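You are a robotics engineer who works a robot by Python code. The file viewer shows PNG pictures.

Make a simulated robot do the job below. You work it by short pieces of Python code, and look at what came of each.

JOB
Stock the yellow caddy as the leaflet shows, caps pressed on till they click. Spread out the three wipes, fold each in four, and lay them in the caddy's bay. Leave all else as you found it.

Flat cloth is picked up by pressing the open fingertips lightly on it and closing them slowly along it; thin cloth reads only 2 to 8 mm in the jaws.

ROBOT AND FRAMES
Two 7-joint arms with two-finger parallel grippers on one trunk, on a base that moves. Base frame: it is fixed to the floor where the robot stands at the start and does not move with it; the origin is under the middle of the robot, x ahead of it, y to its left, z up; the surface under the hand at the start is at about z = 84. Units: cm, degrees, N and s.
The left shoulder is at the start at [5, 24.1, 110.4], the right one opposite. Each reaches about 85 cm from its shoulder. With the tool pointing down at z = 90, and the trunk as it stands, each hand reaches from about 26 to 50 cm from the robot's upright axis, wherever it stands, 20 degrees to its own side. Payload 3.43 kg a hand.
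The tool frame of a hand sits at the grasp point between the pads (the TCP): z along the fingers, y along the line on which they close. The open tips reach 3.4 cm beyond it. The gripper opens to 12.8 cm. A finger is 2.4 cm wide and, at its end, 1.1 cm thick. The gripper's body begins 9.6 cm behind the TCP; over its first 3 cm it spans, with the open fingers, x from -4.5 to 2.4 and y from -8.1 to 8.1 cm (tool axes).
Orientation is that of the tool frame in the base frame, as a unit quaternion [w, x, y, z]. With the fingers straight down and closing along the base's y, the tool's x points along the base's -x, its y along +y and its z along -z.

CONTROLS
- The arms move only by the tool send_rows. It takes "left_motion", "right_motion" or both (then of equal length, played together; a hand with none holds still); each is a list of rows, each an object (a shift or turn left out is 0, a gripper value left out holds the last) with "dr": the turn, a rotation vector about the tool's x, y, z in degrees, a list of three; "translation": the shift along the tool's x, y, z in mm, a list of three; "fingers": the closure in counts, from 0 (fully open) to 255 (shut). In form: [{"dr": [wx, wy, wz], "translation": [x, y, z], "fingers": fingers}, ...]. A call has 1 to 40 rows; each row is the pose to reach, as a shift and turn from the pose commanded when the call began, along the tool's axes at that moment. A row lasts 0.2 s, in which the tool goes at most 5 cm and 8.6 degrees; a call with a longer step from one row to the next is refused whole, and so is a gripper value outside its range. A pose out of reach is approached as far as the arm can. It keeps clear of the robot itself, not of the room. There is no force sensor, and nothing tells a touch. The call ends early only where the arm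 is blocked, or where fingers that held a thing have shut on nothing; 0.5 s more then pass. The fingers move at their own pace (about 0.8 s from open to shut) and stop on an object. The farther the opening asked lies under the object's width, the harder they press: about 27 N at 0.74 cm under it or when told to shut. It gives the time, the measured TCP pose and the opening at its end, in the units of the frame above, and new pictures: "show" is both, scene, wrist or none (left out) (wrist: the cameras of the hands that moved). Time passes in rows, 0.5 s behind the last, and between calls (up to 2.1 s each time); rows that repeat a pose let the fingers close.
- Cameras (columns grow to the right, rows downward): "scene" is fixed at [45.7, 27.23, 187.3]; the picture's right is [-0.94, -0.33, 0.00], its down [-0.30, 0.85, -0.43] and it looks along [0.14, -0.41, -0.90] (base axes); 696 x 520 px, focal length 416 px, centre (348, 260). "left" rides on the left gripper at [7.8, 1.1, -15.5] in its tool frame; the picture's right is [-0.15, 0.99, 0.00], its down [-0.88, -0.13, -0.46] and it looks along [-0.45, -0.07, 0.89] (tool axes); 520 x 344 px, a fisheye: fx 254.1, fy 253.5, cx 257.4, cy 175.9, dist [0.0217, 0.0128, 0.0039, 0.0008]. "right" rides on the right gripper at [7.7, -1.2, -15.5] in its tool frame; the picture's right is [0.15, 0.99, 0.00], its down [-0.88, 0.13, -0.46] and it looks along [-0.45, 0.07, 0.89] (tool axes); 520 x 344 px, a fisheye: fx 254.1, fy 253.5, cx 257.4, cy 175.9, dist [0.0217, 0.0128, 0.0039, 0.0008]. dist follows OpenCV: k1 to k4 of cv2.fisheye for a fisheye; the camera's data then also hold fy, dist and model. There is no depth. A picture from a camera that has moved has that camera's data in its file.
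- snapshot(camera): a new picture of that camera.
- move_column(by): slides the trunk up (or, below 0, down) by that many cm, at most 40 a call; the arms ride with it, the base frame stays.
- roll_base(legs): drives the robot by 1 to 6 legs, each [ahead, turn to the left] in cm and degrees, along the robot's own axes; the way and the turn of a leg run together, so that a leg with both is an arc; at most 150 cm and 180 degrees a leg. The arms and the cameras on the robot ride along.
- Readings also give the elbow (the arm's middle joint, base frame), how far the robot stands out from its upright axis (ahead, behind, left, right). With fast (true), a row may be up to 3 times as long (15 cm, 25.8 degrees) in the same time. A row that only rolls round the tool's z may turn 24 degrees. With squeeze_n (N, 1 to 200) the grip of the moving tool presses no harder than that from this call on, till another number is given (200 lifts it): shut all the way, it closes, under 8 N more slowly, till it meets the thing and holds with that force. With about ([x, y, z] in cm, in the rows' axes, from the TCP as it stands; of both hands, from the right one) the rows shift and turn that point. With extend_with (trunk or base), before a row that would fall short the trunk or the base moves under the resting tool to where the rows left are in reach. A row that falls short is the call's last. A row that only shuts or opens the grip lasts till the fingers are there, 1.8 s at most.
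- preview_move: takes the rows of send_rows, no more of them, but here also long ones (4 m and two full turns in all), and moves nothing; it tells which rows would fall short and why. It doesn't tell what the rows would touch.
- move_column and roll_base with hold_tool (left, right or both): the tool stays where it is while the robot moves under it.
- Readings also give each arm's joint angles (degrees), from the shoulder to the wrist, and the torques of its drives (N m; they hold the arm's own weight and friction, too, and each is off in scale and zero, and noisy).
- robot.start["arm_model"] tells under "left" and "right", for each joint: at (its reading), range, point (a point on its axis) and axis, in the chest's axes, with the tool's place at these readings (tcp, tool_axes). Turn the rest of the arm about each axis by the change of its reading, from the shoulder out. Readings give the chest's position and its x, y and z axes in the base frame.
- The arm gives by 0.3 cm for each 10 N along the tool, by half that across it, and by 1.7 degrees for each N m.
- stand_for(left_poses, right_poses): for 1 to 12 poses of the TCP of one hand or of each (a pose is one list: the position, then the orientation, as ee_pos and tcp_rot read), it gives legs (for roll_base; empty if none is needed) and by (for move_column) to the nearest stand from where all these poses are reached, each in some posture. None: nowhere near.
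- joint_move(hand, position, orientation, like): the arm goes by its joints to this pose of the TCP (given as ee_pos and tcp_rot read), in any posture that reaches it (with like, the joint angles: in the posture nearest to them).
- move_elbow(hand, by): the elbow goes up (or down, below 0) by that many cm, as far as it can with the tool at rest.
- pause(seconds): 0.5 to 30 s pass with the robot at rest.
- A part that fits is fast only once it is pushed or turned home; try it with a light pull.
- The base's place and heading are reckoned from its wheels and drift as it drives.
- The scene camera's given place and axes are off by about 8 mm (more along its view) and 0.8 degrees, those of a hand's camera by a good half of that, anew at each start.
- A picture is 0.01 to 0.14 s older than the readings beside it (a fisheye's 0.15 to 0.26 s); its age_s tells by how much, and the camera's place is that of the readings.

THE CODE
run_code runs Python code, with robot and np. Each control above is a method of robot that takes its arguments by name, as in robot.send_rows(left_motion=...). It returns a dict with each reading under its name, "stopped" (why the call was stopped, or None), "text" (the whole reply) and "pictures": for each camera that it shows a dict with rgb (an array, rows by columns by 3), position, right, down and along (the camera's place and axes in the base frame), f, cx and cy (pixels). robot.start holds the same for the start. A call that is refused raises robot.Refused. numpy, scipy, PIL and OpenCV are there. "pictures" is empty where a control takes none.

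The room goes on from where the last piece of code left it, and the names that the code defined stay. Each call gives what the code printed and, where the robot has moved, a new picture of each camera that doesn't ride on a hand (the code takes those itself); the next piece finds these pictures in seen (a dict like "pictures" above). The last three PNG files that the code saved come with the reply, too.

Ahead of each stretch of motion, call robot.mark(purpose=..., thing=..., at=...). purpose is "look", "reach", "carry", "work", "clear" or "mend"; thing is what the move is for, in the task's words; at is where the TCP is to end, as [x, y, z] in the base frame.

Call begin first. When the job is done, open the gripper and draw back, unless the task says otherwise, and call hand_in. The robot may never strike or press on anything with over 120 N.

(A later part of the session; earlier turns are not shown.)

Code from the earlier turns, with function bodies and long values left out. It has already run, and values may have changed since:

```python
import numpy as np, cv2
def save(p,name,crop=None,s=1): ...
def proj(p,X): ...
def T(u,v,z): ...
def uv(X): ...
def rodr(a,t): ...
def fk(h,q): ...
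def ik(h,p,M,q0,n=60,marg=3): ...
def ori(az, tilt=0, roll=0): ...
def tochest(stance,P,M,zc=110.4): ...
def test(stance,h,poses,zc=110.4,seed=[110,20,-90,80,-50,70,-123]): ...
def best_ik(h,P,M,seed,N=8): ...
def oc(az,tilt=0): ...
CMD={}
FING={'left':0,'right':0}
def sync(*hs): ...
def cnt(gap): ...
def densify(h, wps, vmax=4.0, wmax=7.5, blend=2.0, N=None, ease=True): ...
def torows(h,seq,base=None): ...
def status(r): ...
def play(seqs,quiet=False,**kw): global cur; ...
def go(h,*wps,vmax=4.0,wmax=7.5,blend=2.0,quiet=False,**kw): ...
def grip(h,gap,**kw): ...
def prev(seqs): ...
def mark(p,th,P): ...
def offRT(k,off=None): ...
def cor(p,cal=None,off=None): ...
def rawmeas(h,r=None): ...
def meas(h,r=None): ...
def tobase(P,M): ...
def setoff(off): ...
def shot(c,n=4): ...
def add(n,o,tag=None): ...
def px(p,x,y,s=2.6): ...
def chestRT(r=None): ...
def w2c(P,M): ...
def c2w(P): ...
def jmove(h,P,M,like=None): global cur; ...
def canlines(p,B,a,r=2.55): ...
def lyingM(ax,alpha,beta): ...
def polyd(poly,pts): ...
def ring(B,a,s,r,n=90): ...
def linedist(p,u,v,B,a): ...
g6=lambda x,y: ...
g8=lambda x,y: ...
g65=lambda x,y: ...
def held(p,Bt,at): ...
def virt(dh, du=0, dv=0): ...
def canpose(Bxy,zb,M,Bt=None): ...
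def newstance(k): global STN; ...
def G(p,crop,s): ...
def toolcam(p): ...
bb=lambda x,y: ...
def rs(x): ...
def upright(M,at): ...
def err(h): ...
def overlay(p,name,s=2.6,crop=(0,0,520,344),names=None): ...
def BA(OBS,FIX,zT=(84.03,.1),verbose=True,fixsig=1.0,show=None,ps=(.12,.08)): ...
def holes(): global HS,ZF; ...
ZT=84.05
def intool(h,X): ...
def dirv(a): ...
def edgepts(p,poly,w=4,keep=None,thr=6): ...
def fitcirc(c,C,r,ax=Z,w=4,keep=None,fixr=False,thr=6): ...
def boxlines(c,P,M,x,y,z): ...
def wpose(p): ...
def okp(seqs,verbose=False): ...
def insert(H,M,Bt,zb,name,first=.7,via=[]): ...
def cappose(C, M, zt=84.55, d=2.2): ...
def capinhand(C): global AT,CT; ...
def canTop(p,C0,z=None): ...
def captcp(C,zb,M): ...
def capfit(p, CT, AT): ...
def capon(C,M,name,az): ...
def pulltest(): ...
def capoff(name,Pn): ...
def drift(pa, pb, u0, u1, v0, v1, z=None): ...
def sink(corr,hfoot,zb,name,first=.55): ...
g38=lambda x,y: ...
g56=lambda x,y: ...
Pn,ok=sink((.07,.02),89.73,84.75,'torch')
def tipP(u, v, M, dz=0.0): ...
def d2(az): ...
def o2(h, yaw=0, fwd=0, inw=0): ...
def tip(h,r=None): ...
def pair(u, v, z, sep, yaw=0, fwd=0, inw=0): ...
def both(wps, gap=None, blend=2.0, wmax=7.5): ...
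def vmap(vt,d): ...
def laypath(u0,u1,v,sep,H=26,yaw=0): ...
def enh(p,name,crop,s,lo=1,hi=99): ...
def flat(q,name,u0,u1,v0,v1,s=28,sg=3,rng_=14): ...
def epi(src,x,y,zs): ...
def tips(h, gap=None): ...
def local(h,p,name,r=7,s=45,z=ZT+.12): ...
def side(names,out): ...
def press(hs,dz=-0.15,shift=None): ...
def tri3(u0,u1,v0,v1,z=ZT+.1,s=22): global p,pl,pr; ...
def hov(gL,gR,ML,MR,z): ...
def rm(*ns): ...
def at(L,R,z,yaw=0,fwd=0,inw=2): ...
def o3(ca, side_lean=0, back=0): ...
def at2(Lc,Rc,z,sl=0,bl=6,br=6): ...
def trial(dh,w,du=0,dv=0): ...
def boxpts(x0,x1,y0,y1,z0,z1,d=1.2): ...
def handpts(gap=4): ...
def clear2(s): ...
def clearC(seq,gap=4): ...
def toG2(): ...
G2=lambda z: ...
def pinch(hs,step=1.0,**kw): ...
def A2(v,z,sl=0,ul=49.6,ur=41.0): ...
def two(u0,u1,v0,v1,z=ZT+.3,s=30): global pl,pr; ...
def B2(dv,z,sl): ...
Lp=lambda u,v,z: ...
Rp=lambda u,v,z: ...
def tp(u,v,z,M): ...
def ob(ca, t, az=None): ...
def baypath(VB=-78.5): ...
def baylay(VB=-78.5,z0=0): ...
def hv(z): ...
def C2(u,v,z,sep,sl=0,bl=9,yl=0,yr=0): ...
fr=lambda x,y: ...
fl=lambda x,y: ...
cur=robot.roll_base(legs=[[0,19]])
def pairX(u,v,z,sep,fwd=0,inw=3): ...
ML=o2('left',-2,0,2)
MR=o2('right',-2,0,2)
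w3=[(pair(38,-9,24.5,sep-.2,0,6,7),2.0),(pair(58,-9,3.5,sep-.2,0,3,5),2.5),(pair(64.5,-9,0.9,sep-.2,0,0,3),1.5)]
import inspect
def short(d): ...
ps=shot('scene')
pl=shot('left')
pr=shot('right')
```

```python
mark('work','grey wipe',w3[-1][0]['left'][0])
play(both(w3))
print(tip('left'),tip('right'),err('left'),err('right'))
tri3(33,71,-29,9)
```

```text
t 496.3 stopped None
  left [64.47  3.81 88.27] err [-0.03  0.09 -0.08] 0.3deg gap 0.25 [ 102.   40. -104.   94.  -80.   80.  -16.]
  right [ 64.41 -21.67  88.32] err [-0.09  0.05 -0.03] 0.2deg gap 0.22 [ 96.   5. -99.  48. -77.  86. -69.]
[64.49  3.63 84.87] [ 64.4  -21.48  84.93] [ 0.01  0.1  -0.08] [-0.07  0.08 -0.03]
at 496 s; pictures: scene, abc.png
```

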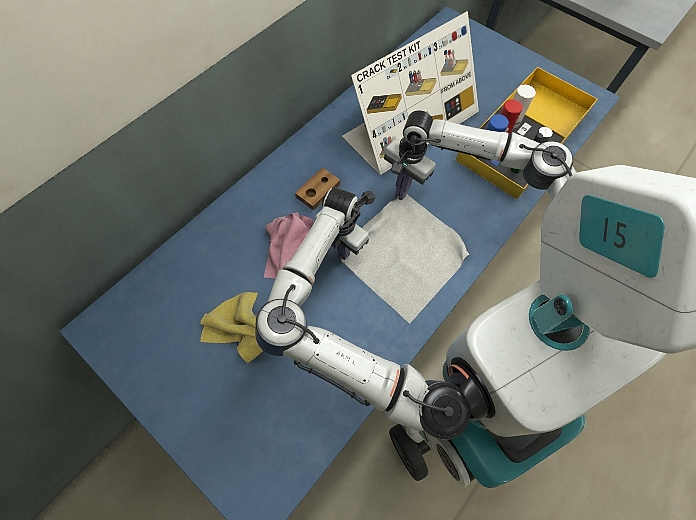

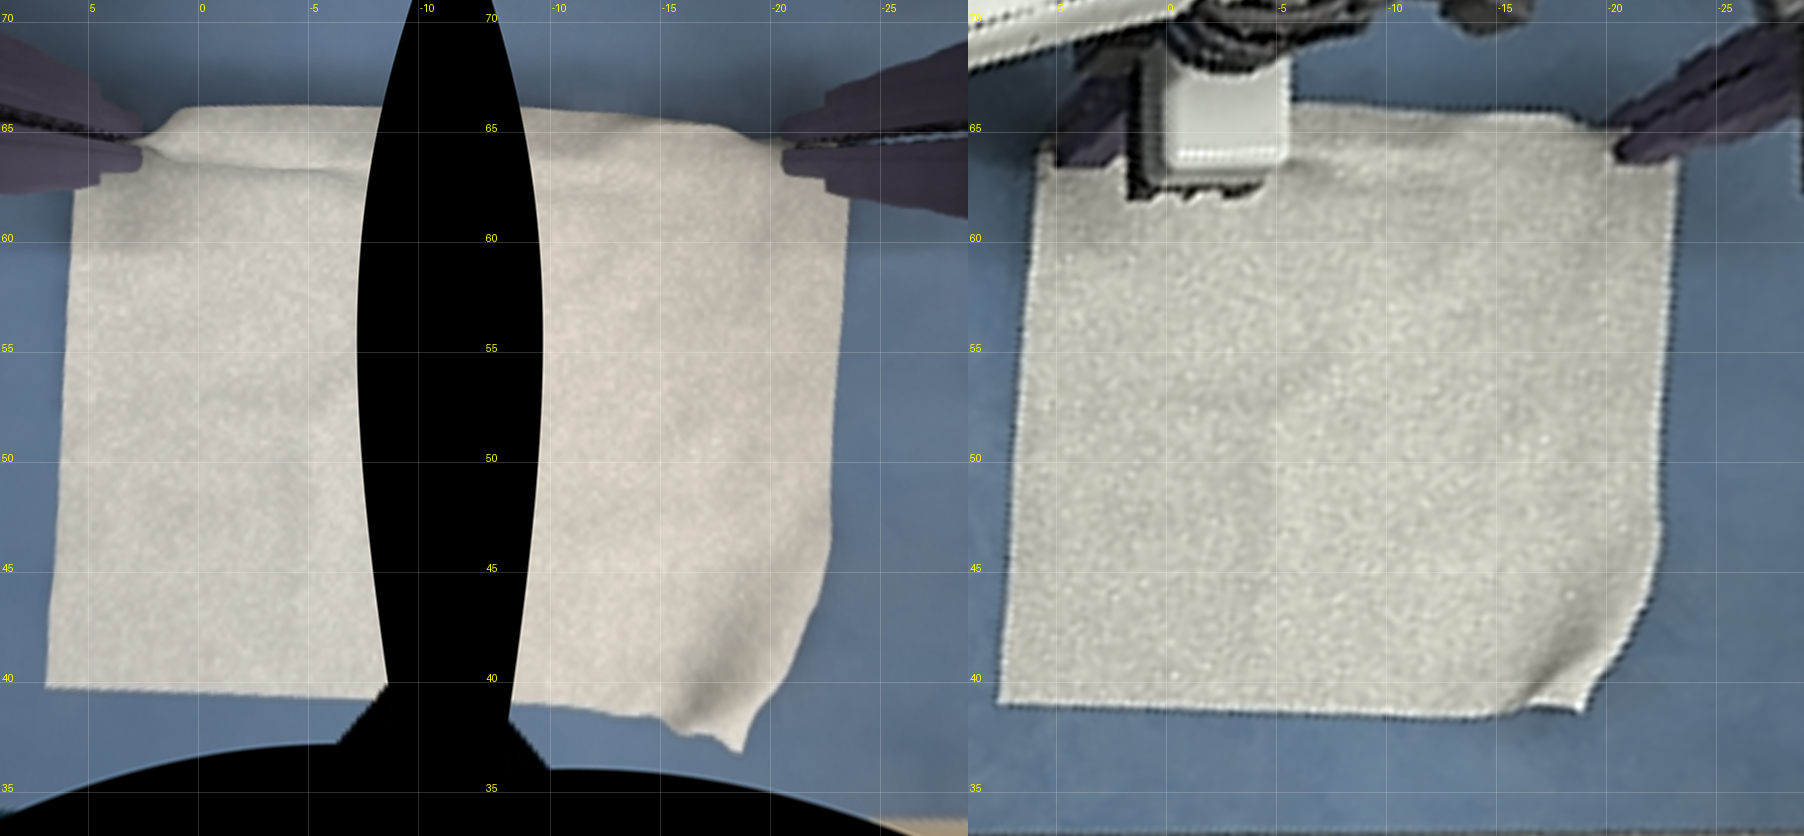

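```python
ps=shot('scene'); pl=shot('left'); pr=shot('right')
for p,n in [(ps,'s'),(pl,'l'),(pr,'r')]:
    x=proj(p,T(40,-19,ZT)); print(n,x)
x=proj(pr,T(41,-18,ZT)); 
enh(pr,'r.png',(int(x[0])-60,int(x[1])-60,int(x[0])+60,int(x[1])+60),7)
x=proj(ps,T(41,-18,ZT)); 
enh(ps,'s.png',(int(x[0])-40,int(x[1])-40,int(x[0])+40,int(x[1])+40),10)
save(pl,'l.png',s=2)
```

```text
s [472.44 254.98]
l [478.95 -95.23]
r [ 26.79 105.02]
Traceback (most recent call last):
  File "code172", line 5, in <module>
    enh(pr,'r.png',(int(x[0])-60,int(x[1])-60,int(x[0])+60,int(x[1])+60),7)
    ~~~^^^^^^^^^^^^^^^^^^^^^^^^^^^^^^^^^^^^^^^^^^^^^^^^^^^^^^^^^^^^^^^^^^^^
  File "code111", line 2, in enh
    a=p['rgb'][crop[1]:crop[3],crop[0]:crop[2]].astype(float);l,h_=np.percentile(a,[lo,hi]);a=np.clip((a-l)/(h_-l),0,1)*255
                                                                   ~~~~~~~~~~~~~^^^^^^^^^^^
IndexError: index -1 is out of bounds for axis 0 with size 0
at 496 s; pictures: none, as the robot has not moved
```

```python
enh(pr,'r.png',(0,50,110,170),7)
enh(ps,'s.png',(432,215,512,295),10)
save(pr,'l.png',s=2)
```

```text
at 496 s; pictures: r.png, s.png, l.png
```

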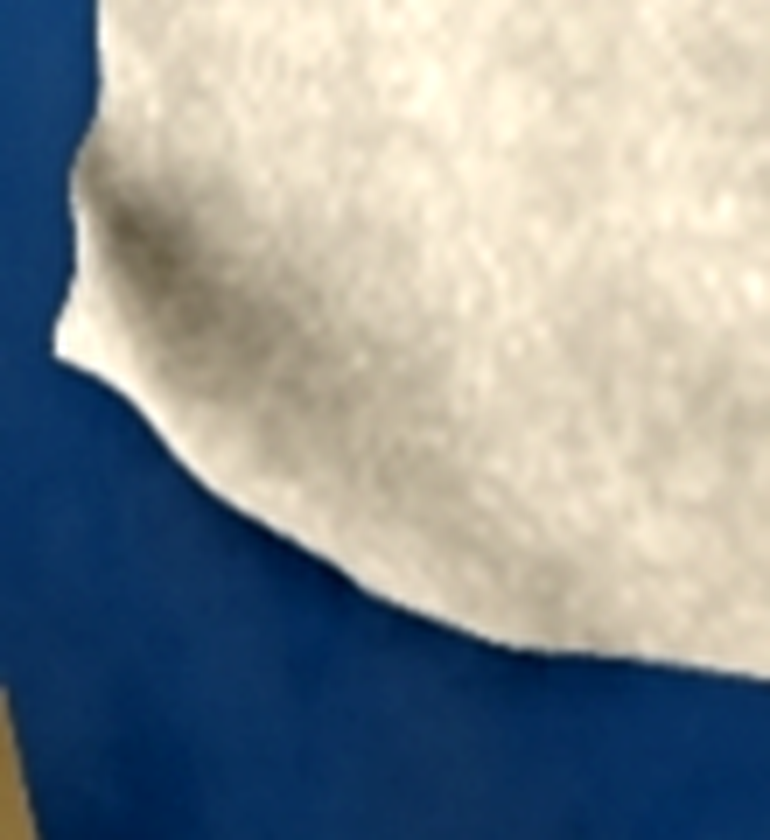

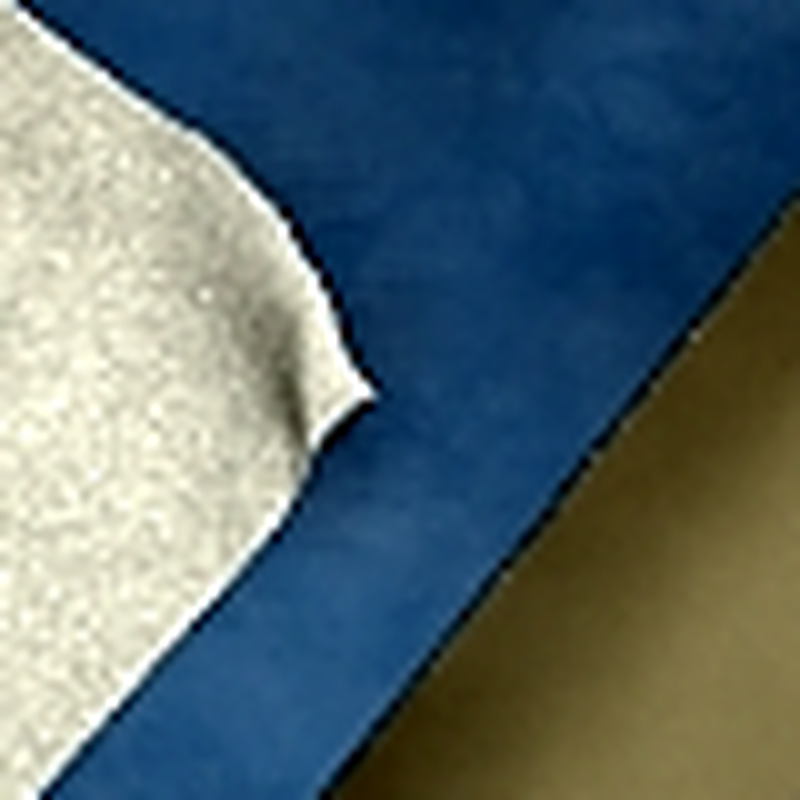

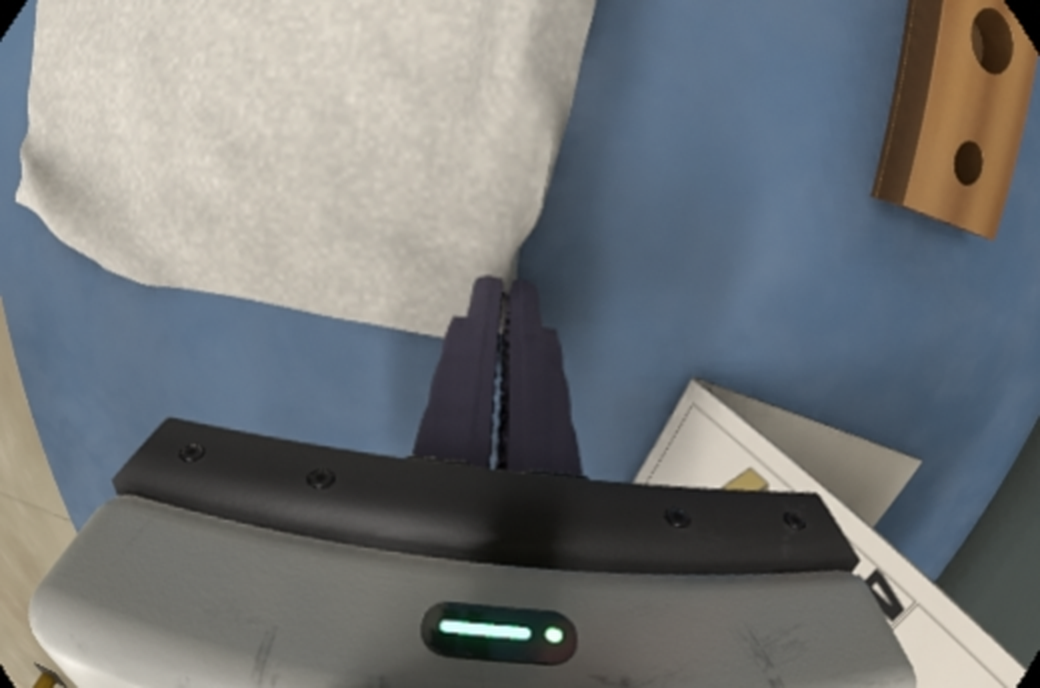

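```python
for a in [(0,0,0),(0,20,0),(10,0,0),(0,0,10)]:
    M=o2('left',*a); print(a,[np.round(uv(T(0,0,0)+M[:,i]),2) for i in range(3)])
def fold1(L0,R0,L1,R1,apex=10.8,yaw1=0,fe=20):
    L0,R0,L1,R1=map(np.array,(L0,R0,L1,R1))
    w=[]
    for s,z,f,sp in [(0.17,0.55*apex,0,2.5),(0.5,apex,6,2.5),(0.82,0.6*apex,14,2.2),(1.0,1.3,fe,1.5)]:
        w.append((at(tuple(L0+(L1-L0)*s),tuple(R0+(R1-R0)*s),z,yaw1*s,f),sp))
    return w
L1=(42.6,4.95);R1=(40.9,-20.1)
print(np.hypot(L1[0]-R1[0],L1[1]-R1[1]))
wf=fold1((64.49,3.63),(64.42,-21.5),L1,R1,yaw1=-2.5)
s=both(wf); print(okp(s),len(s['left']),clear2(s))
```

```text
(0, 0, 0) [array([ 0., -1.,  0.]), array([-1., -0.,  0.]), array([ 0.,  0., -1.])]
(0, 20, 0) [array([ 0., -1.,  0.]), array([-0.94, -0.  , -0.34]), array([ 0.34, -0.  , -0.94])]
(10, 0, 0) [array([ 0.17, -0.98,  0.  ]), array([-0.98, -0.17,  0.  ]), array([ 0.,  0., -1.])]
(0, 0, 10) [array([ 0.  , -0.98,  0.17]), array([-1., -0.,  0.]), array([ 0.  , -0.17, -0.98])]
25.10761836574708
   17 left hand would fall short: row 15, 16, 17 (row 15: joint 4 at its end (1 is at the shoulder); short by 1.6 cm and 2.0 degrees; the last pose is in reach with the trunk m
False 17 [6.2 6.  5.8 5.8 5.7 5.7 5.7 5.7 5.7 5.7 5.7 5.7 5.8 5.8 5.8 5.8 5.8]
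at 496 s; pictures: scene
```

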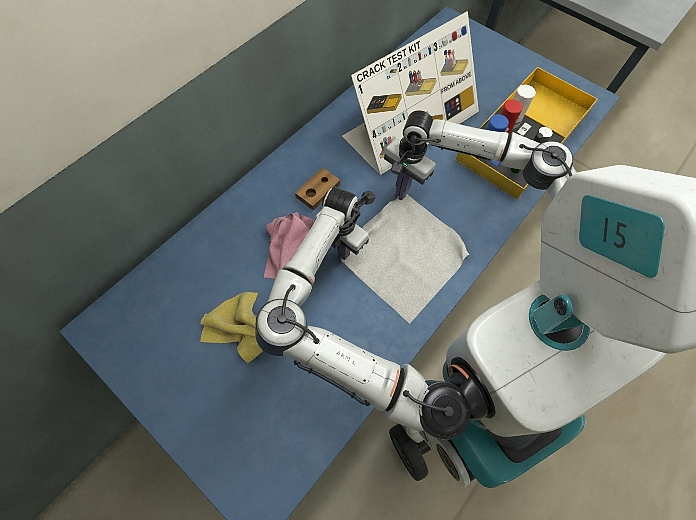

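```python
for fe in (16,12,8,4,0):
    wf=fold1((64.49,3.63),(64.42,-21.5),L1,R1,yaw1=-2.5,fe=fe)
    wf[2]=(at((46.5,4.7),(45.1,-20.35),6.5,-2,fe*.6),2.2)
    wb=[(at((38.4,5.1),(37.2,-19.95),1.0,-2.5,fe*.3),1.5),(at((37.5,5.1),(36.5,-19.95),4,-2.5,0),2)]
    print(fe,okp(both(wf)),okp(both(wf+wb)))
print(prev(both(fold1((64.49,3.63),(64.42,-21.5),L1,R1,yaw1=-2.5))))
```

```text
17 left hand would fall short: row 16, 17 (row 16: joint 4 at its end (1 is at the shoulder); short by 1.2 cm and 1.0 degrees; the last pose is in reach with the trunk moved
   21 left hand would fall short: row 16, 17, 18 (row 16: joint 4 at its end (1 is at the shoulder); short by 1.5 cm and 0.0 degrees; another posture of the arm reaches the las
16 False False
12 True True
8 True True
4 True True
0 True True
17 rows: left hand would fall short: row 15, 16, 17 (row 15: joint 4 at its end (1 is at the shoulder); short by 1.6 cm and 2.0 degrees; the last pose is in reach with the trunk moved by -10.0 cm; with extend_with the robot looks for a place from which the rows are in reach)
{'stopped': None, 'text': 'left hand would fall short: row 15, 16, 17 (row 15: joint 4 at its end (1 is at the shoulder); short by 1.6 cm and 2.0 degrees; the last pose is in reach with the trunk moved by -10.0 cm; with extend_with the robot looks for a place from which the rows are in reach)', 'left hand would fall short': 'row 15, 16, 17 (row 15: joint 4 at its end (1 is at the shoulder); short by 1.6 cm and 2.0 degrees; the last pose is in reach with the trunk moved by -10.0 cm; with extend_with the robot looks for a place from which the rows are in reach)', 'pictures': {}}
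at 496 s; pictures: scene
```

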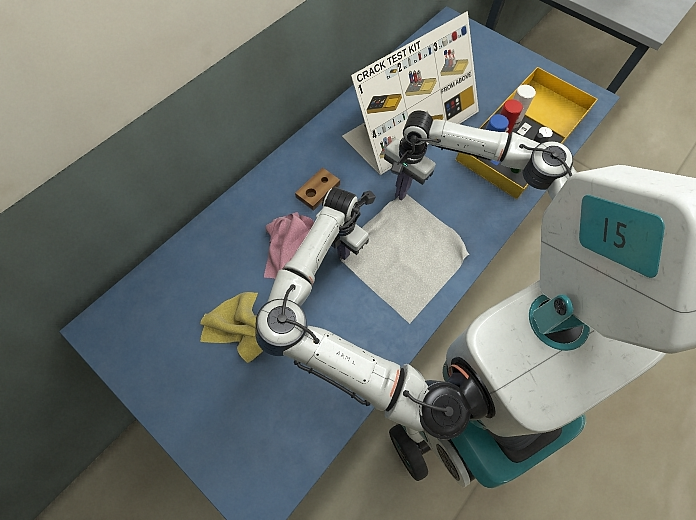

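```python
wf=fold1((64.49,3.63),(64.42,-21.5),L1,R1,yaw1=-2.5,fe=12)
wf[2]=(at((46.5,4.7),(45.1,-20.35),6.5,-2,7),2.2)
mark('work','grey wipe',wf[-1][0]['left'][0])
play(both(wf))
print(tip('left'),tip('right'))
tri3(33,60,-29,11)
```

```text
t 500.2 stopped None
  left [41.96  5.11 88.65] err [ 0.06  0.01 -0.02] 0.3deg gap 0.25 [ 112.   33. -105.  144.  -92.   79.   38.]
  right [ 40.08 -20.15  88.69] err [-0.11  0.04  0.02] 0.2deg gap 0.22 [ 106.   44. -103.  133.  -94.   75.  -20.]
[42.65  4.96 85.32] [ 40.79 -20.05  85.36]
at 500 s; pictures: scene, abc.png
```

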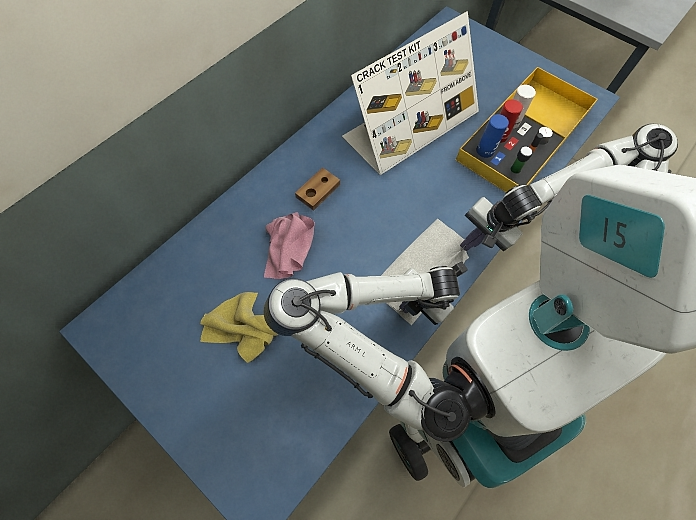

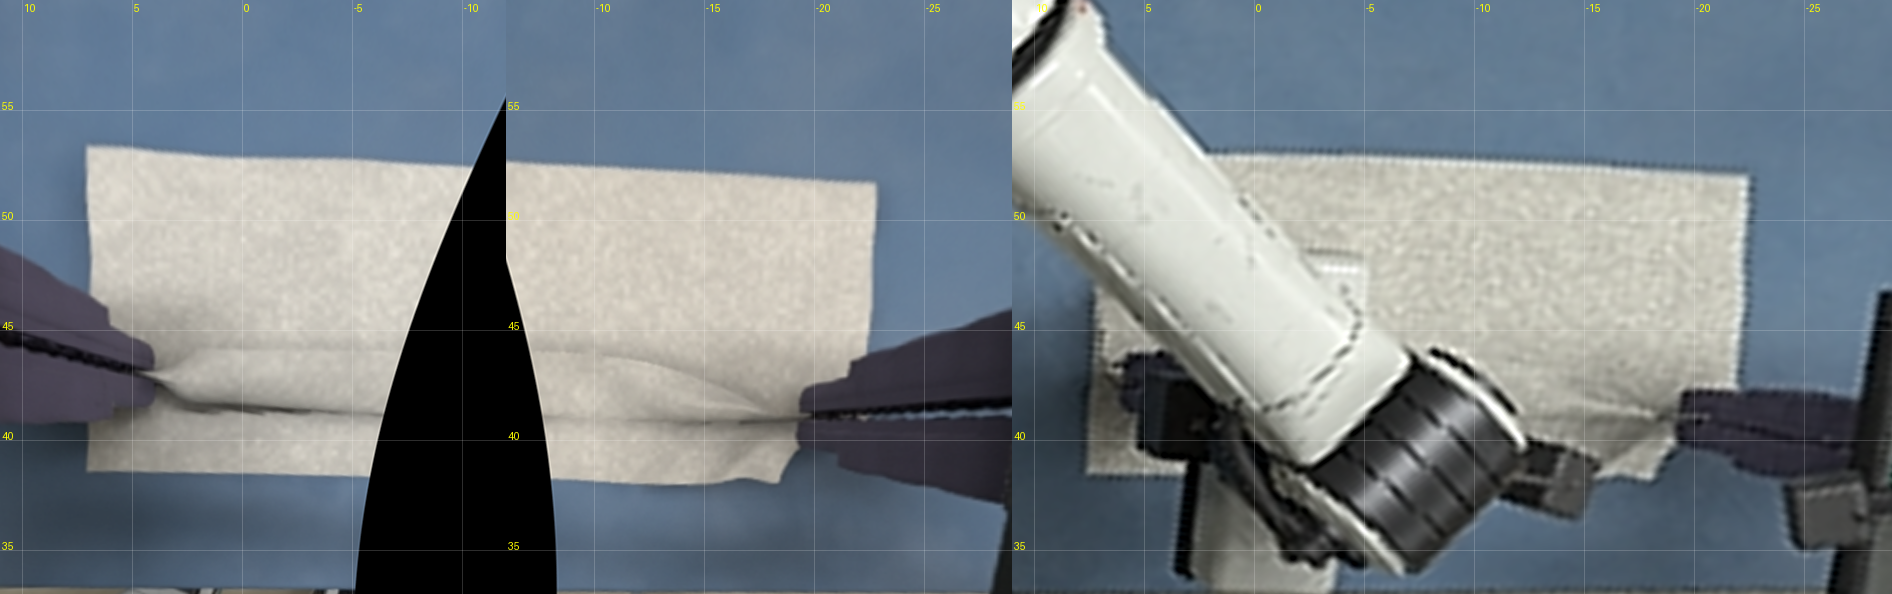

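```python
mark('work','grey wipe',at((37.8,5.1),(36.5,-19.95),1.0,-2.5,3)['left'][0])
grip(['left','right'],2.4)
wb=[(at((41,5.0),(39.4,-20.05),0.9,-2.5,8),1.2),(at((37.6,5.1),(36.3,-19.95),0.9,-2.5,3),1.2),(at((37.3,5.1),(36.2,-19.95),5,-2.5,0),2)]
s=both(wb,blend=1.0); print(okp(s))
play(s)
tri3(33,60,-29,11)
```

```text
t 505.7 stopped None
  left [41.98  5.09 88.66] err [ 0.08 -0.01 -0.01] 0.3deg gap 2.44 [ 112.   33. -105.  144.  -92.   79.   38.]
  right [ 40.1  -20.17  88.63] err [-0.08  0.02 -0.04] 0.2deg gap 2.44 [ 106.   44. -103.  133.  -94.   75.  -20.]
   7 left hand would fall short: row 4 (row 4: joint 4 at its end (1 is at the shoulder); short by 1.2 cm and 2.0 degrees; another posture of the arm reaches the last pose; wi
False
t 507.0 stopped None
  left [39.06  5.05 88.3 ] err [ 1.76 -0.17 -4.15] 5.4deg gap 2.44 [ 110.   32. -103.  144.  -87.   78.   39.]
  right [ 36.42 -20.    88.4 ] err [ 0.22  0.07 -4.05] 3.8deg gap 2.44 [ 106.   44. -103.  134.  -86.   78.  -21.]
at 507 s; pictures: scene, abc.png
```

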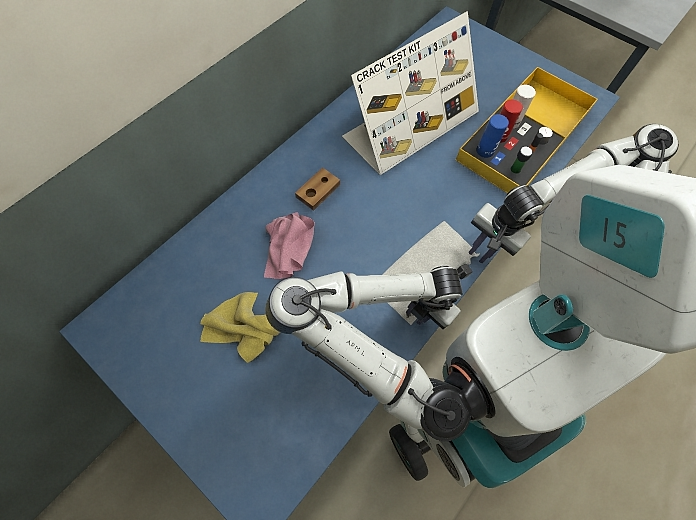

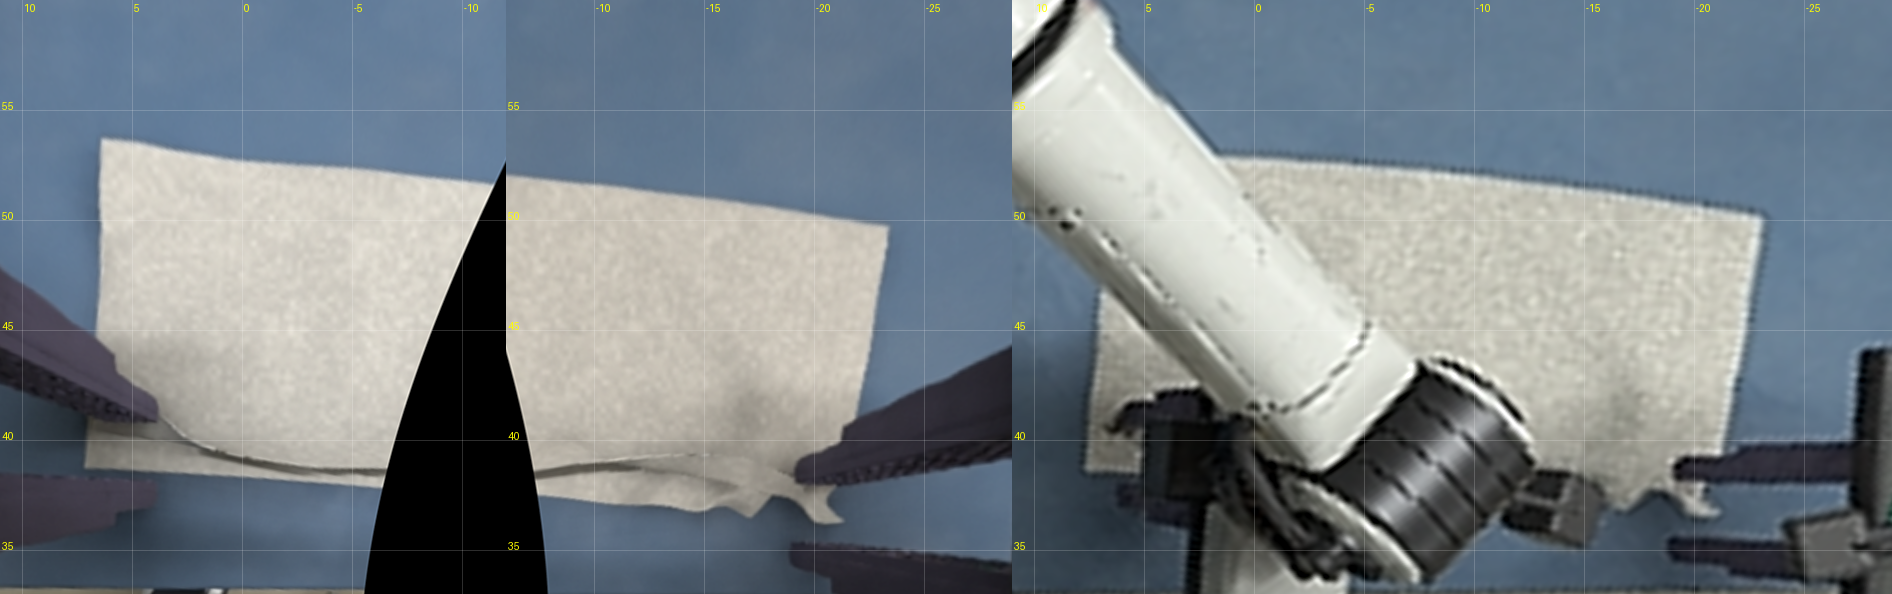

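```python
sync('left'); sync('right')
print(tip('left'),tip('right'))
pl=shot('left'); pr=shot('right')
enh(pl,'l.png',(130,0,400,260),4); enh(pr,'r.png',(130,0,400,260),4)
```

```text
[39.38  4.93 84.92] [ 36.64 -19.9   85.01]
at 507 s; pictures: l.png, r.png
```

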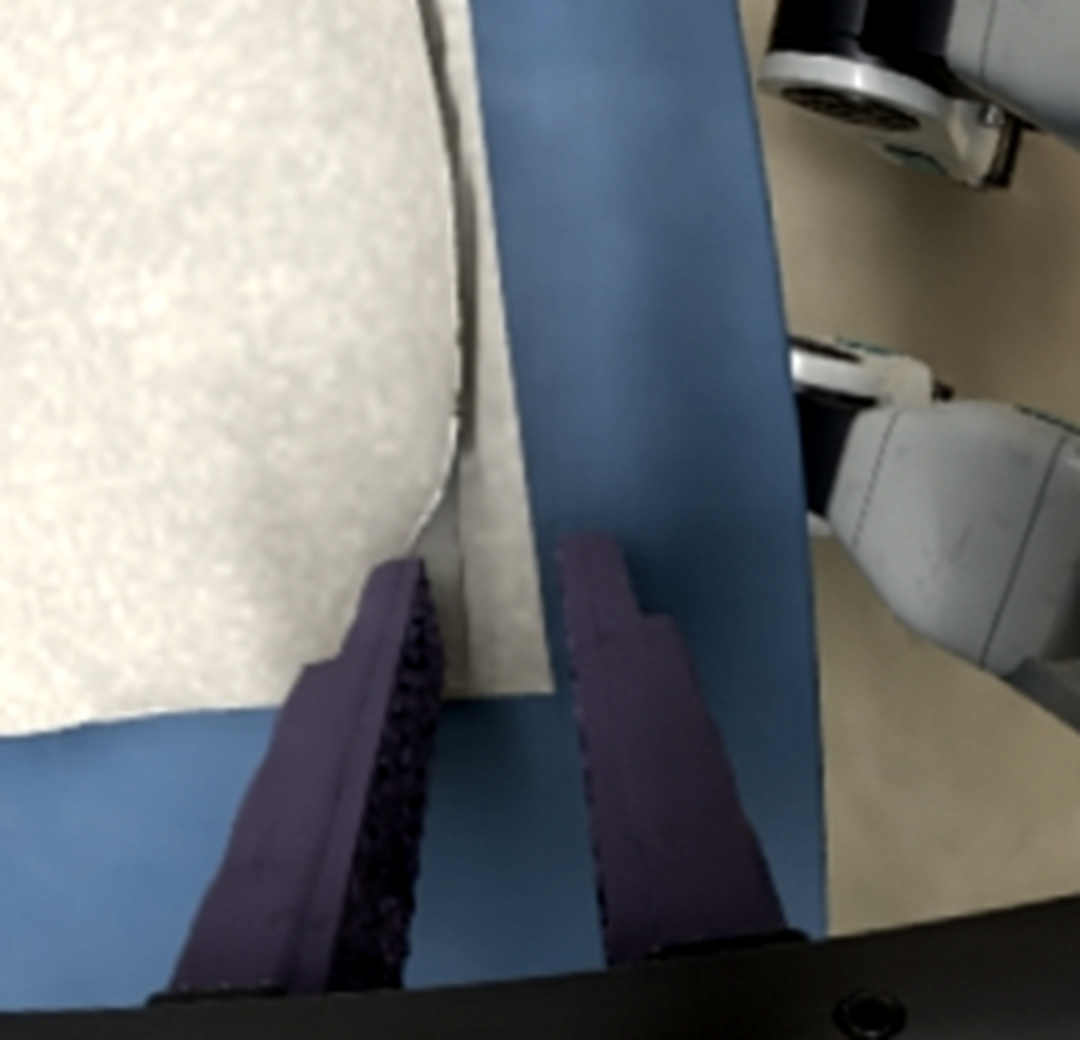

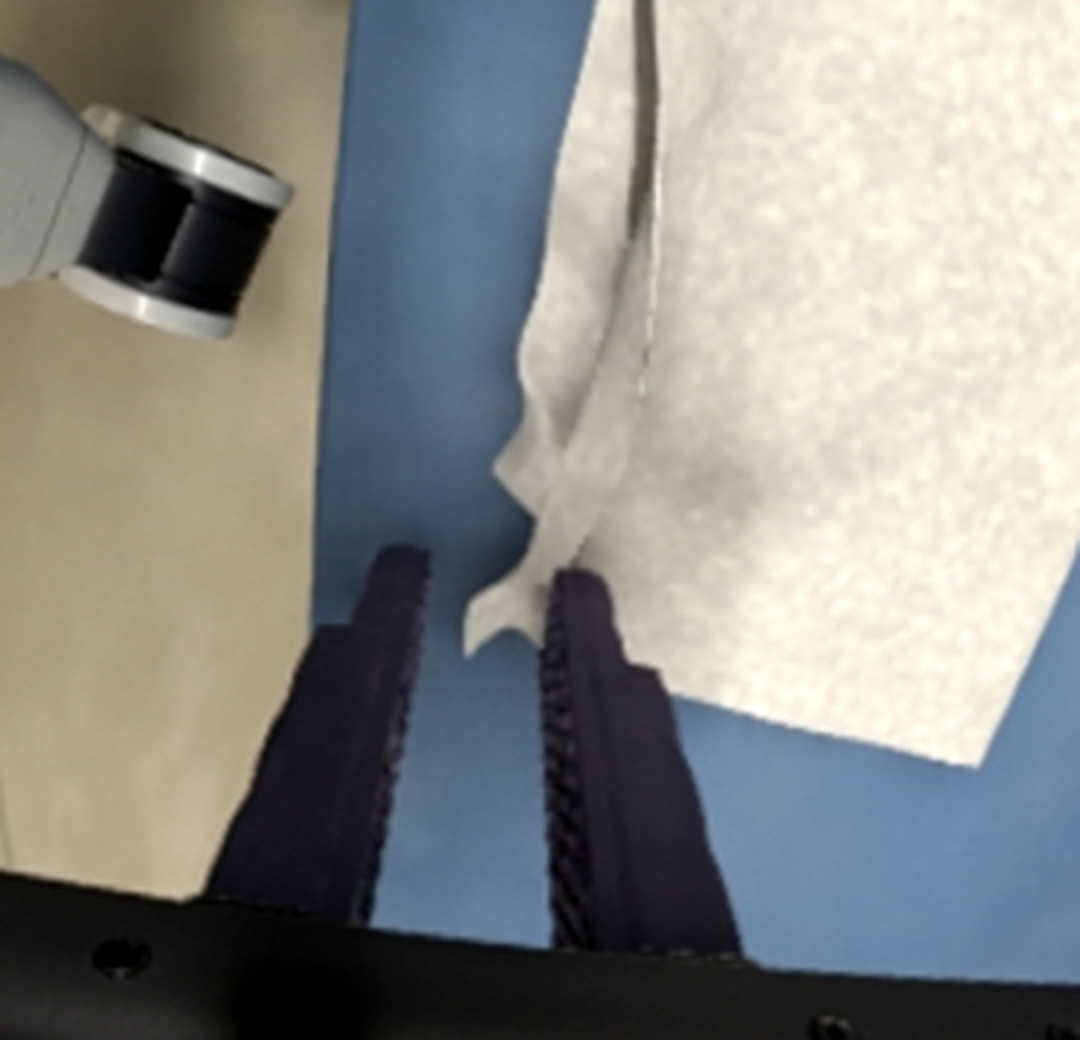

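```python
def two_(L,ML,R,MR): return {'left':(tp(L[0],L[1],L[2],ML),ML),'right':(tp(R[0],R[1],R[2],MR),MR)}
a=at((37,5),(35.3,-19.9),1.0,-2.5,-4); print(uv(a['left'][0]), uv(tp(37,5,1.0,a['left'][1])))
ML,MR=a['left'][1],a['right'][1]
wb=[(two_((36.9,5,0.95),ML,(35.2,-19.9,1.6),MR),1.2),(two_((37.0,5,5),ML,(35.4,-19.9,5),MR),2)]
s=both(wb,blend=1.0); ok=okp(s); print(ok)
if ok:
    play(s); tri3(33,60,-29,11)
```

```text
Traceback (most recent call last):
  File "code179", line 2, in <module>
    a=at((37,5),(35.3,-19.9),1.0,-2.5,-4); print(uv(a['left'][0]), uv(tp(37,5,1.0,a['left'][1])))
                                                                   ~~^^^^^^^^^^^^^^^^^^^^^^^^^^^
  File "code8", line 10, in uv
    def uv(X): X=np.array(X);return np.stack([X@U,X@V,X[...,2]],-1)
                 ~~~~~~~~^^^
ValueError: setting an array element with a sequence. The requested array has an inhomogeneous shape after 2 dimensions. The detected shape was (2, 3) + inhomogeneous part.
at 507 s; pictures: none, as the robot has not moved
```

```python
def two_(L,ML,R,MR): return {'left':tuple(tp(L[0],L[1],L[2],ML)[:2]),'right':tuple(tp(R[0],R[1],R[2],MR)[:2])}
print(tp(37,5,1.0,a['left'][1]), a['left'])
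ML,MR=a['left'][1],a['right'][1]
wb=[(two_((36.9,5,0.95),ML,(35.2,-19.9,1.6),MR),1.2),(two_((37.0,5,5),ML,(35.4,-19.9,5),MR),2)]
s=both(wb,blend=1.0); ok=okp(s); print(ok)
if ok:
    play(s); tri3(33,60,-29,11)
```

```text
(array([36.45, -9.17, 88.44]), array([[-0.41, -0.91, -0.08],
       [-0.91,  0.41, -0.  ],
       [ 0.03,  0.07, -1.  ]])) (array([36.45, -9.17, 88.44]), array([[-0.41, -0.91, -0.08],
       [-0.91,  0.41, -0.  ],
       [ 0.03,  0.07, -1.  ]]))
True
t 508.3 stopped None
  left [37.17  5.12 92.53] err [-0.07  0.02  0.09] 0.1deg gap 2.44 [112.  36. -95. 140. -70.  78.  30.]
  right [ 35.6  -20.11  92.45] err [-0.03 -0.08  0.01] 0.3deg gap 2.44 [109.  43. -98. 128. -71.  85. -26.]
at 508 s; pictures: scene, abc.png
```

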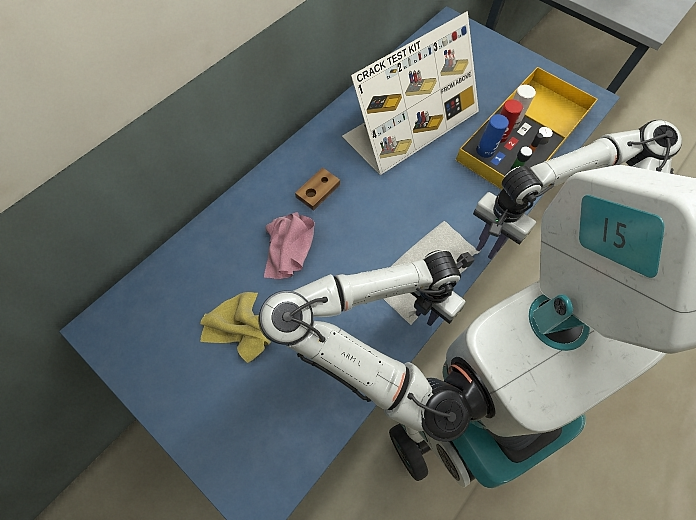

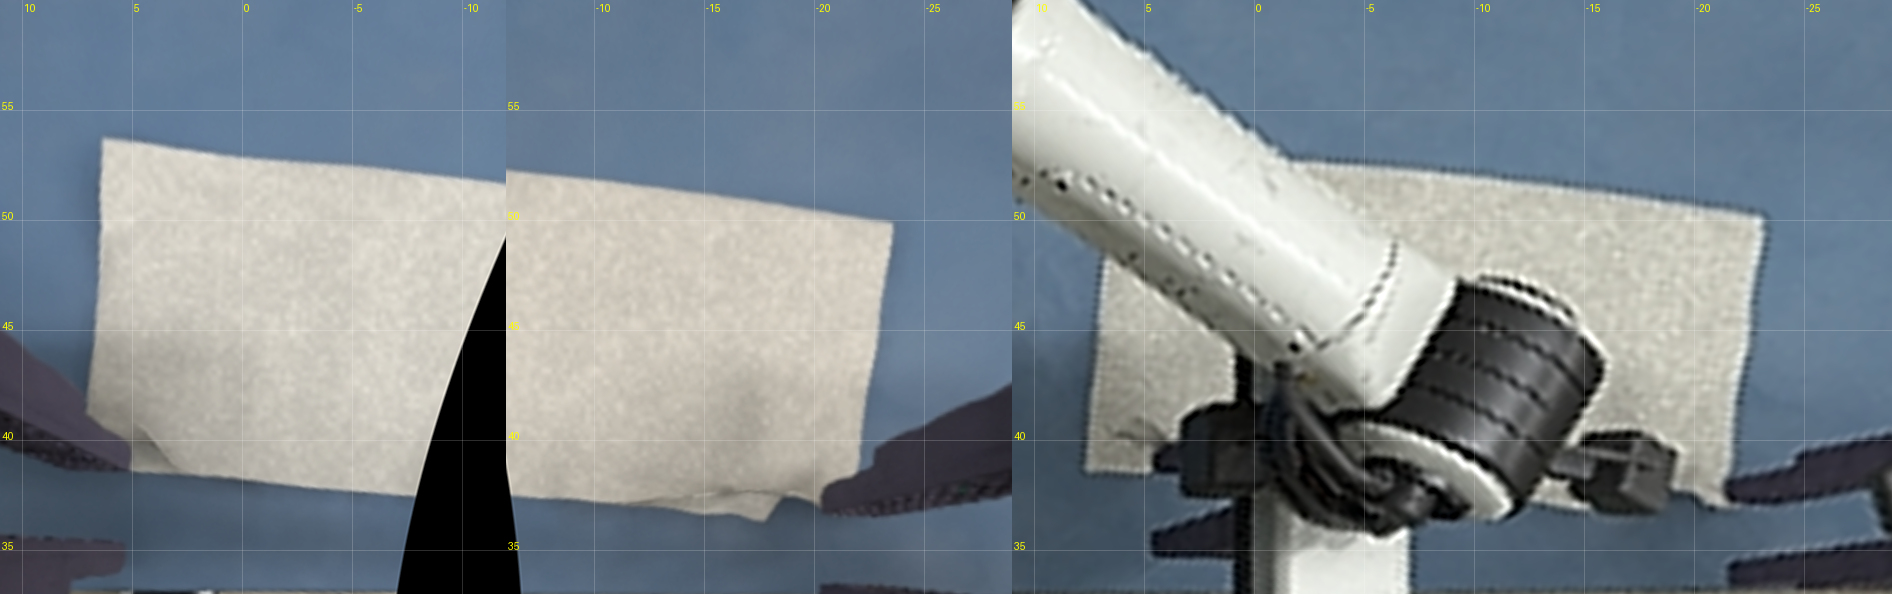

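```python
ps=shot('scene'); pl=shot('left'); pr=shot('right')
x=proj(pl,T(40,5,ZT)); print(x); enh(pl,'l.png',(int(x[0])-60,int(x[1])-70,int(x[0])+60,int(x[1])+50),7)
x=proj(pr,T(38,-19,ZT)); print(x); enh(pr,'r.png',(int(x[0])-60,int(x[1])-70,int(x[0])+60,int(x[1])+50),7)
x=proj(ps,T(40,5,ZT)); enh(ps,'s.png',(int(x[0])-30,int(x[1])-30,int(x[0])+30,int(x[1])+30),12)
```

```text
[221.92 144.83]
[291.39 133.97]
at 508 s; pictures: l.png, r.png, s.png
```

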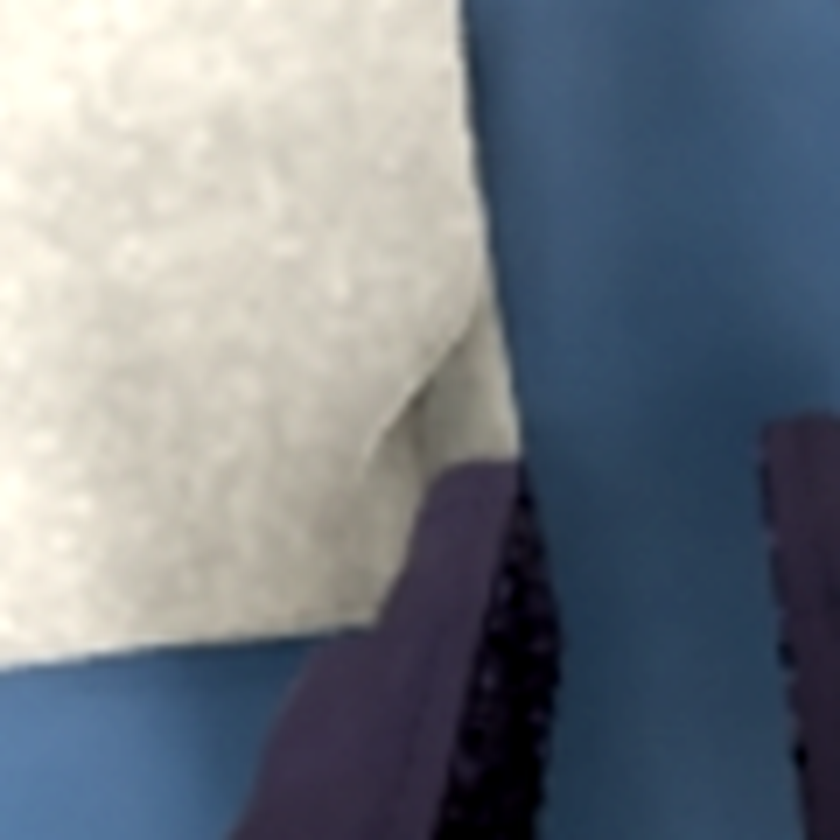

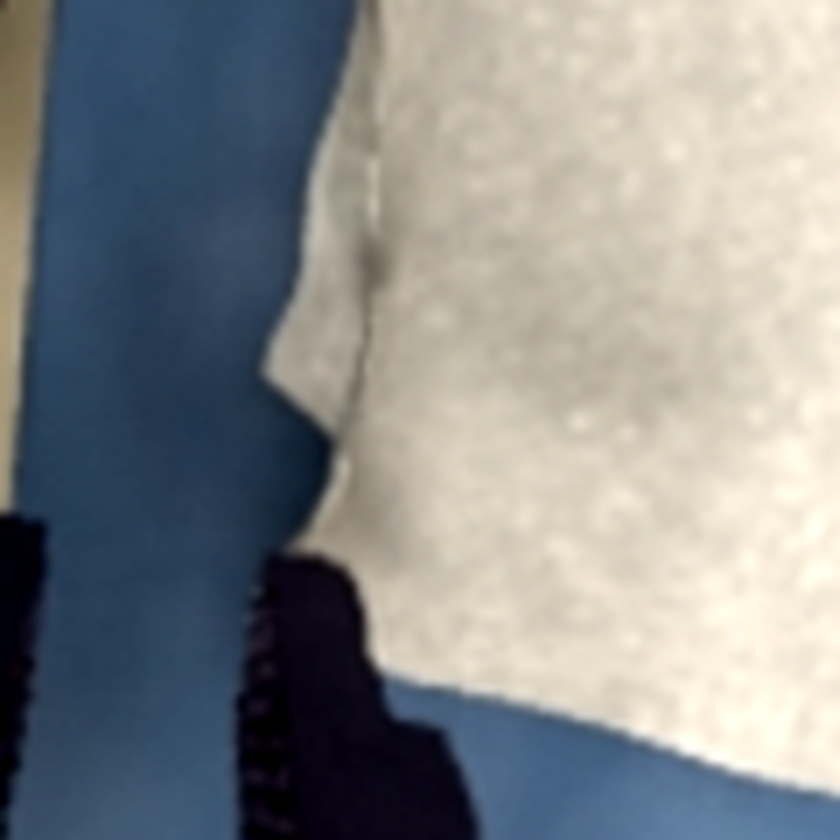

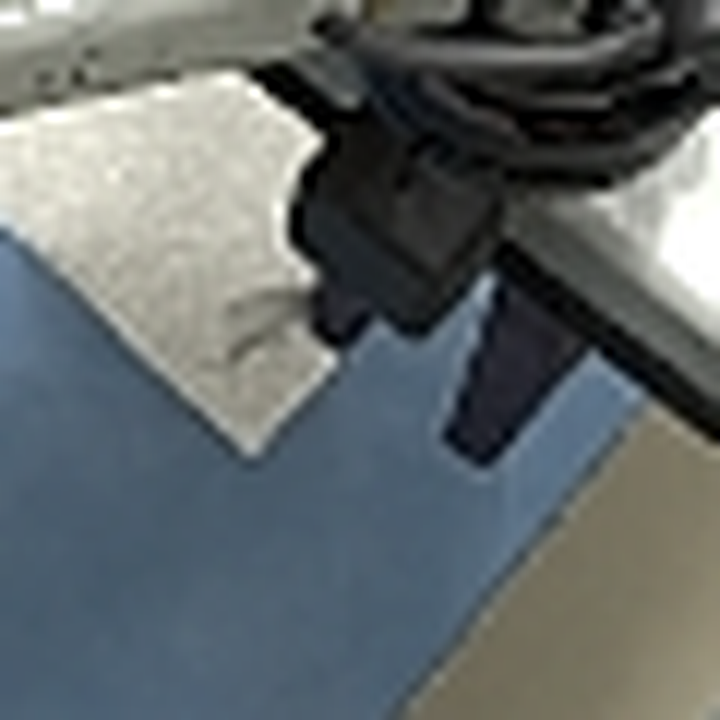

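```python
def ax(M): return [np.round(uv(M[:,i]),2).tolist() for i in range(3)]
gL=(48.1,-21.55); gR=(39.3,-19.8)
a=at2(gL,gR,1.5,0,8,8); print(ax(a['left'][1]),ax(a['right'][1]))
a=at2(gL,gR,1.5,10,8,8); print(ax(a['left'][1]),ax(a['right'][1]))
print(ax(o3(0,0,8)),ax(o3(180,0,8)),ax(o3(-45,0,0)))
print(FING, {h:np.round(uv(CMD[h][0]),1) for h in CMD})
```

```text
[[0.99, 0.0, -0.14], [0.0, -1.0, -0.0], [-0.14, -0.0, -0.99]] [[-0.99, -0.0, -0.14], [-0.0, 1.0, -0.0], [0.14, -0.0, -0.99]]
[[0.99, 0.02, -0.14], [0.0, -0.98, -0.17], [-0.14, 0.17, -0.98]] [[-0.99, 0.02, -0.14], [-0.0, 0.98, 0.17], [0.14, 0.17, -0.98]]
[[0.99, 0.0, -0.14], [0.0, -1.0, -0.0], [-0.14, -0.0, -0.99]] [[-0.99, -0.0, -0.14], [-0.0, 1.0, -0.0], [0.14, -0.0, -0.99]] [[0.71, -0.71, 0.0], [-0.71, -0.71, 0.0], [0.0, 0.0, -1.0]]
{'left': 207, 'right': 207} {'left': array([37.2,  5.1, 92.4]), 'right': array([ 35.6, -20. ,  92.4])}
at 508 s; pictures: none, as the robot has not moved
```

```python
def at3(Lc,Rc,z,sl=0,bl=8,br=8,yl=0,yr=None,zr=None):
    yr=yl if yr is None else yr
    return two_((Lc[0],Lc[1],z),o3(yl,sl,bl),(Rc[0],Rc[1],z if zr is None else zr),o3(180+yr,sl,br))
wa=[(two_((42,-1,7),o3(-70,0,0),(36.5,-20.5,6),o3(135,0,3)),3),
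    (two_((48,-10,6.5),o3(-35,0,5),(38,-20.2,5),o3(170,0,8)),3),
    (two_((49,-18.5,4.5),o3(-10,0,8),(39,-19.9,3.6),o3(172,0,8)),2.5),
    (at3(gL,gR,1.8,0,8,8,-8,zr=2.6),1.5)]
s=both(wa); print(len(s['left']),okp(s),clear2(s))
def fold2(L0,R0,L1,R1,y0,y1,apex=10.6,se=-12,b=8):
    L0,R0,L1,R1=map(np.array,(L0,R0,L1,R1)); w=[]
    for t,z,f,sp in [(0.17,0.55*apex,0,2.5),(0.5,apex,.3*se,2.5),(0.82,0.6*apex,.7*se,2.2),(1.0,1.8,se,1.5)]:
        w.append((at3(tuple(L0+(L1-L0)*t),tuple(R0+(R1-R0)*t),z,f,b,b,y0+(y1-y0)*t),sp))
    return w
w2=fold2(gL,gR,(50.6,3.6),(41.6,3.2),-8,-3)
s=both(wa+w2); print(len(s['left']),okp(s),clear2(s))
```

```text
20 True [5.1 3.9 2.4 2.6 4.3 2.1 2.  2.5 0.8 0.2 0.2 0.2 0.6 1.3 2.7 3.7 3.5 3.2 3.  3. ]
35 True [5.1 3.9 2.3 2.7 4.1 1.9 2.1 2.5 0.7 0.1 0.2 0.1 0.3 1.7 3.1 3.7 3.4 3.1 3.  3.  3.  3.  3.  2.9 2.9 2.9 2.9 2.9 2.9 2.9 2.9 2.9 2.9 2.9 2.9]
at 508 s; pictures: scene
```

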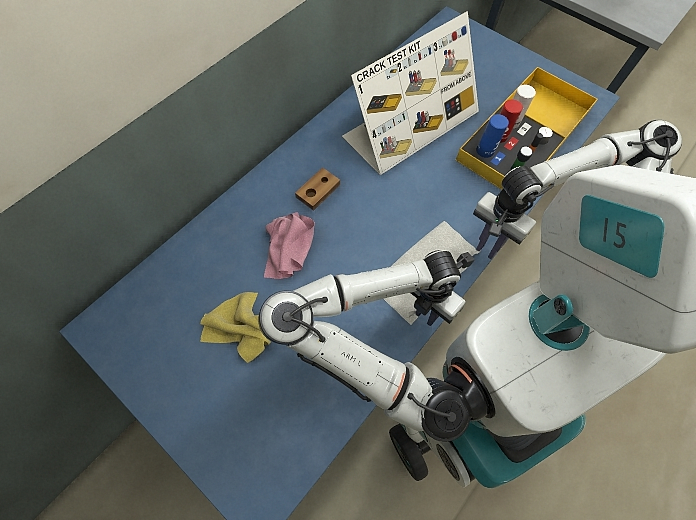

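```python
wa=[(two_((45,3,7),o3(-60,0,2),(36,-20.5,6),o3(130,0,3)),3),
    (two_((51,-6,6.5),o3(-22,0,8),(37.5,-20.2,5),o3(168,0,8)),3),
    (two_((50.5,-16.5,4.5),o3(-8,0,9),(38.8,-19.9,3.6),o3(172,0,9)),3),
    (at3(gL,gR,1.8,0,9,9,-8,zr=2.6),1.5)]
s=both(wa); print(len(s['left']),okp(s),clear2(s))
```

```text
21 True [5.3 4.3 3.8 6.3 6.1 7.2 6.4 6.1 5.7 5.  3.8 3.2 4.6 5.4 6.  6.1 5.6 5.  4.4 4.  3.9]
at 508 s; pictures: scene
```

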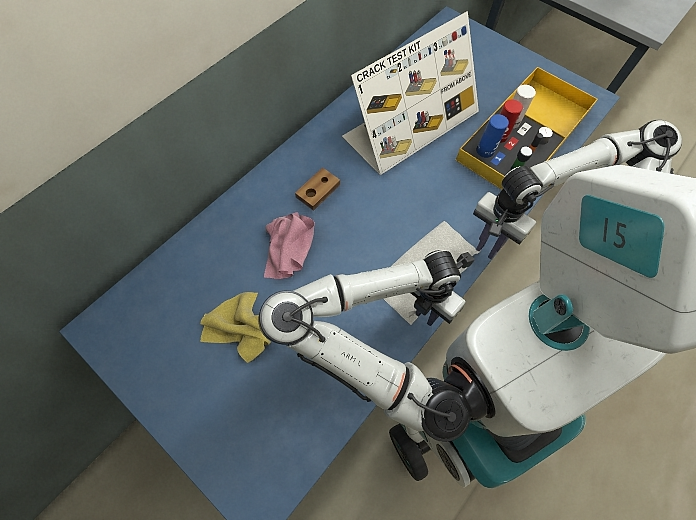

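```python
s=both(wa,gap=4.2); print(s['left'][0], s['left'][-1][2:], cnt(4.2),cnt(5.5))
```

```text
(array([36.82, -9.45, 92.55]), array([[-0.38, -0.92, -0.07],
       [-0.92,  0.38, -0.  ],
       [ 0.03,  0.07, -1.  ]]), 207) (207,) 171 145
at 508 s; pictures: none, as the robot has not moved
```

```python
def setg(s,h,gap,k0=0):
    s[h]=[(r[0],r[1],cnt(gap) if i>=k0 else r[2]) for i,r in enumerate(s[h])]; return s
def run(s,need=2.0):
    ok=okp(s)
    c=clear2(s).min() if len(s)==2 else 9
    if ok and c>=need: play(s); return True
    print('NOT RUN',ok,c); return False
s=both(wa); setg(s,'left',4.2,3); setg(s,'right',5.5,3)
mark('reach','grey wipe',wa[-1][0]['left'][0])
if run(s):
    print(tip('left'),tip('right'))
    pl=shot('left'); pr=shot('right')
    local('left',pl,'l.png'); local('right',pr,'r.png')
```

```text
t 512.9 stopped None
  left [ 48.64 -21.61  89.19] err [ 0.01  0.02 -0.02] 0.2deg gap 4.26 [ 103.  -10. -106.   61.  -61.   82.   79.]
  right [ 38.78 -19.77  89.95] err [ 0.01 -0.05 -0.06] 0.4deg gap 5.52 [ 103.   42.  -97.  132.  -90.   83. -102.]
[ 48.11 -21.54  85.83] [ 39.29 -19.84  86.59]
at 513 s; pictures: scene, l.png, r.png
```

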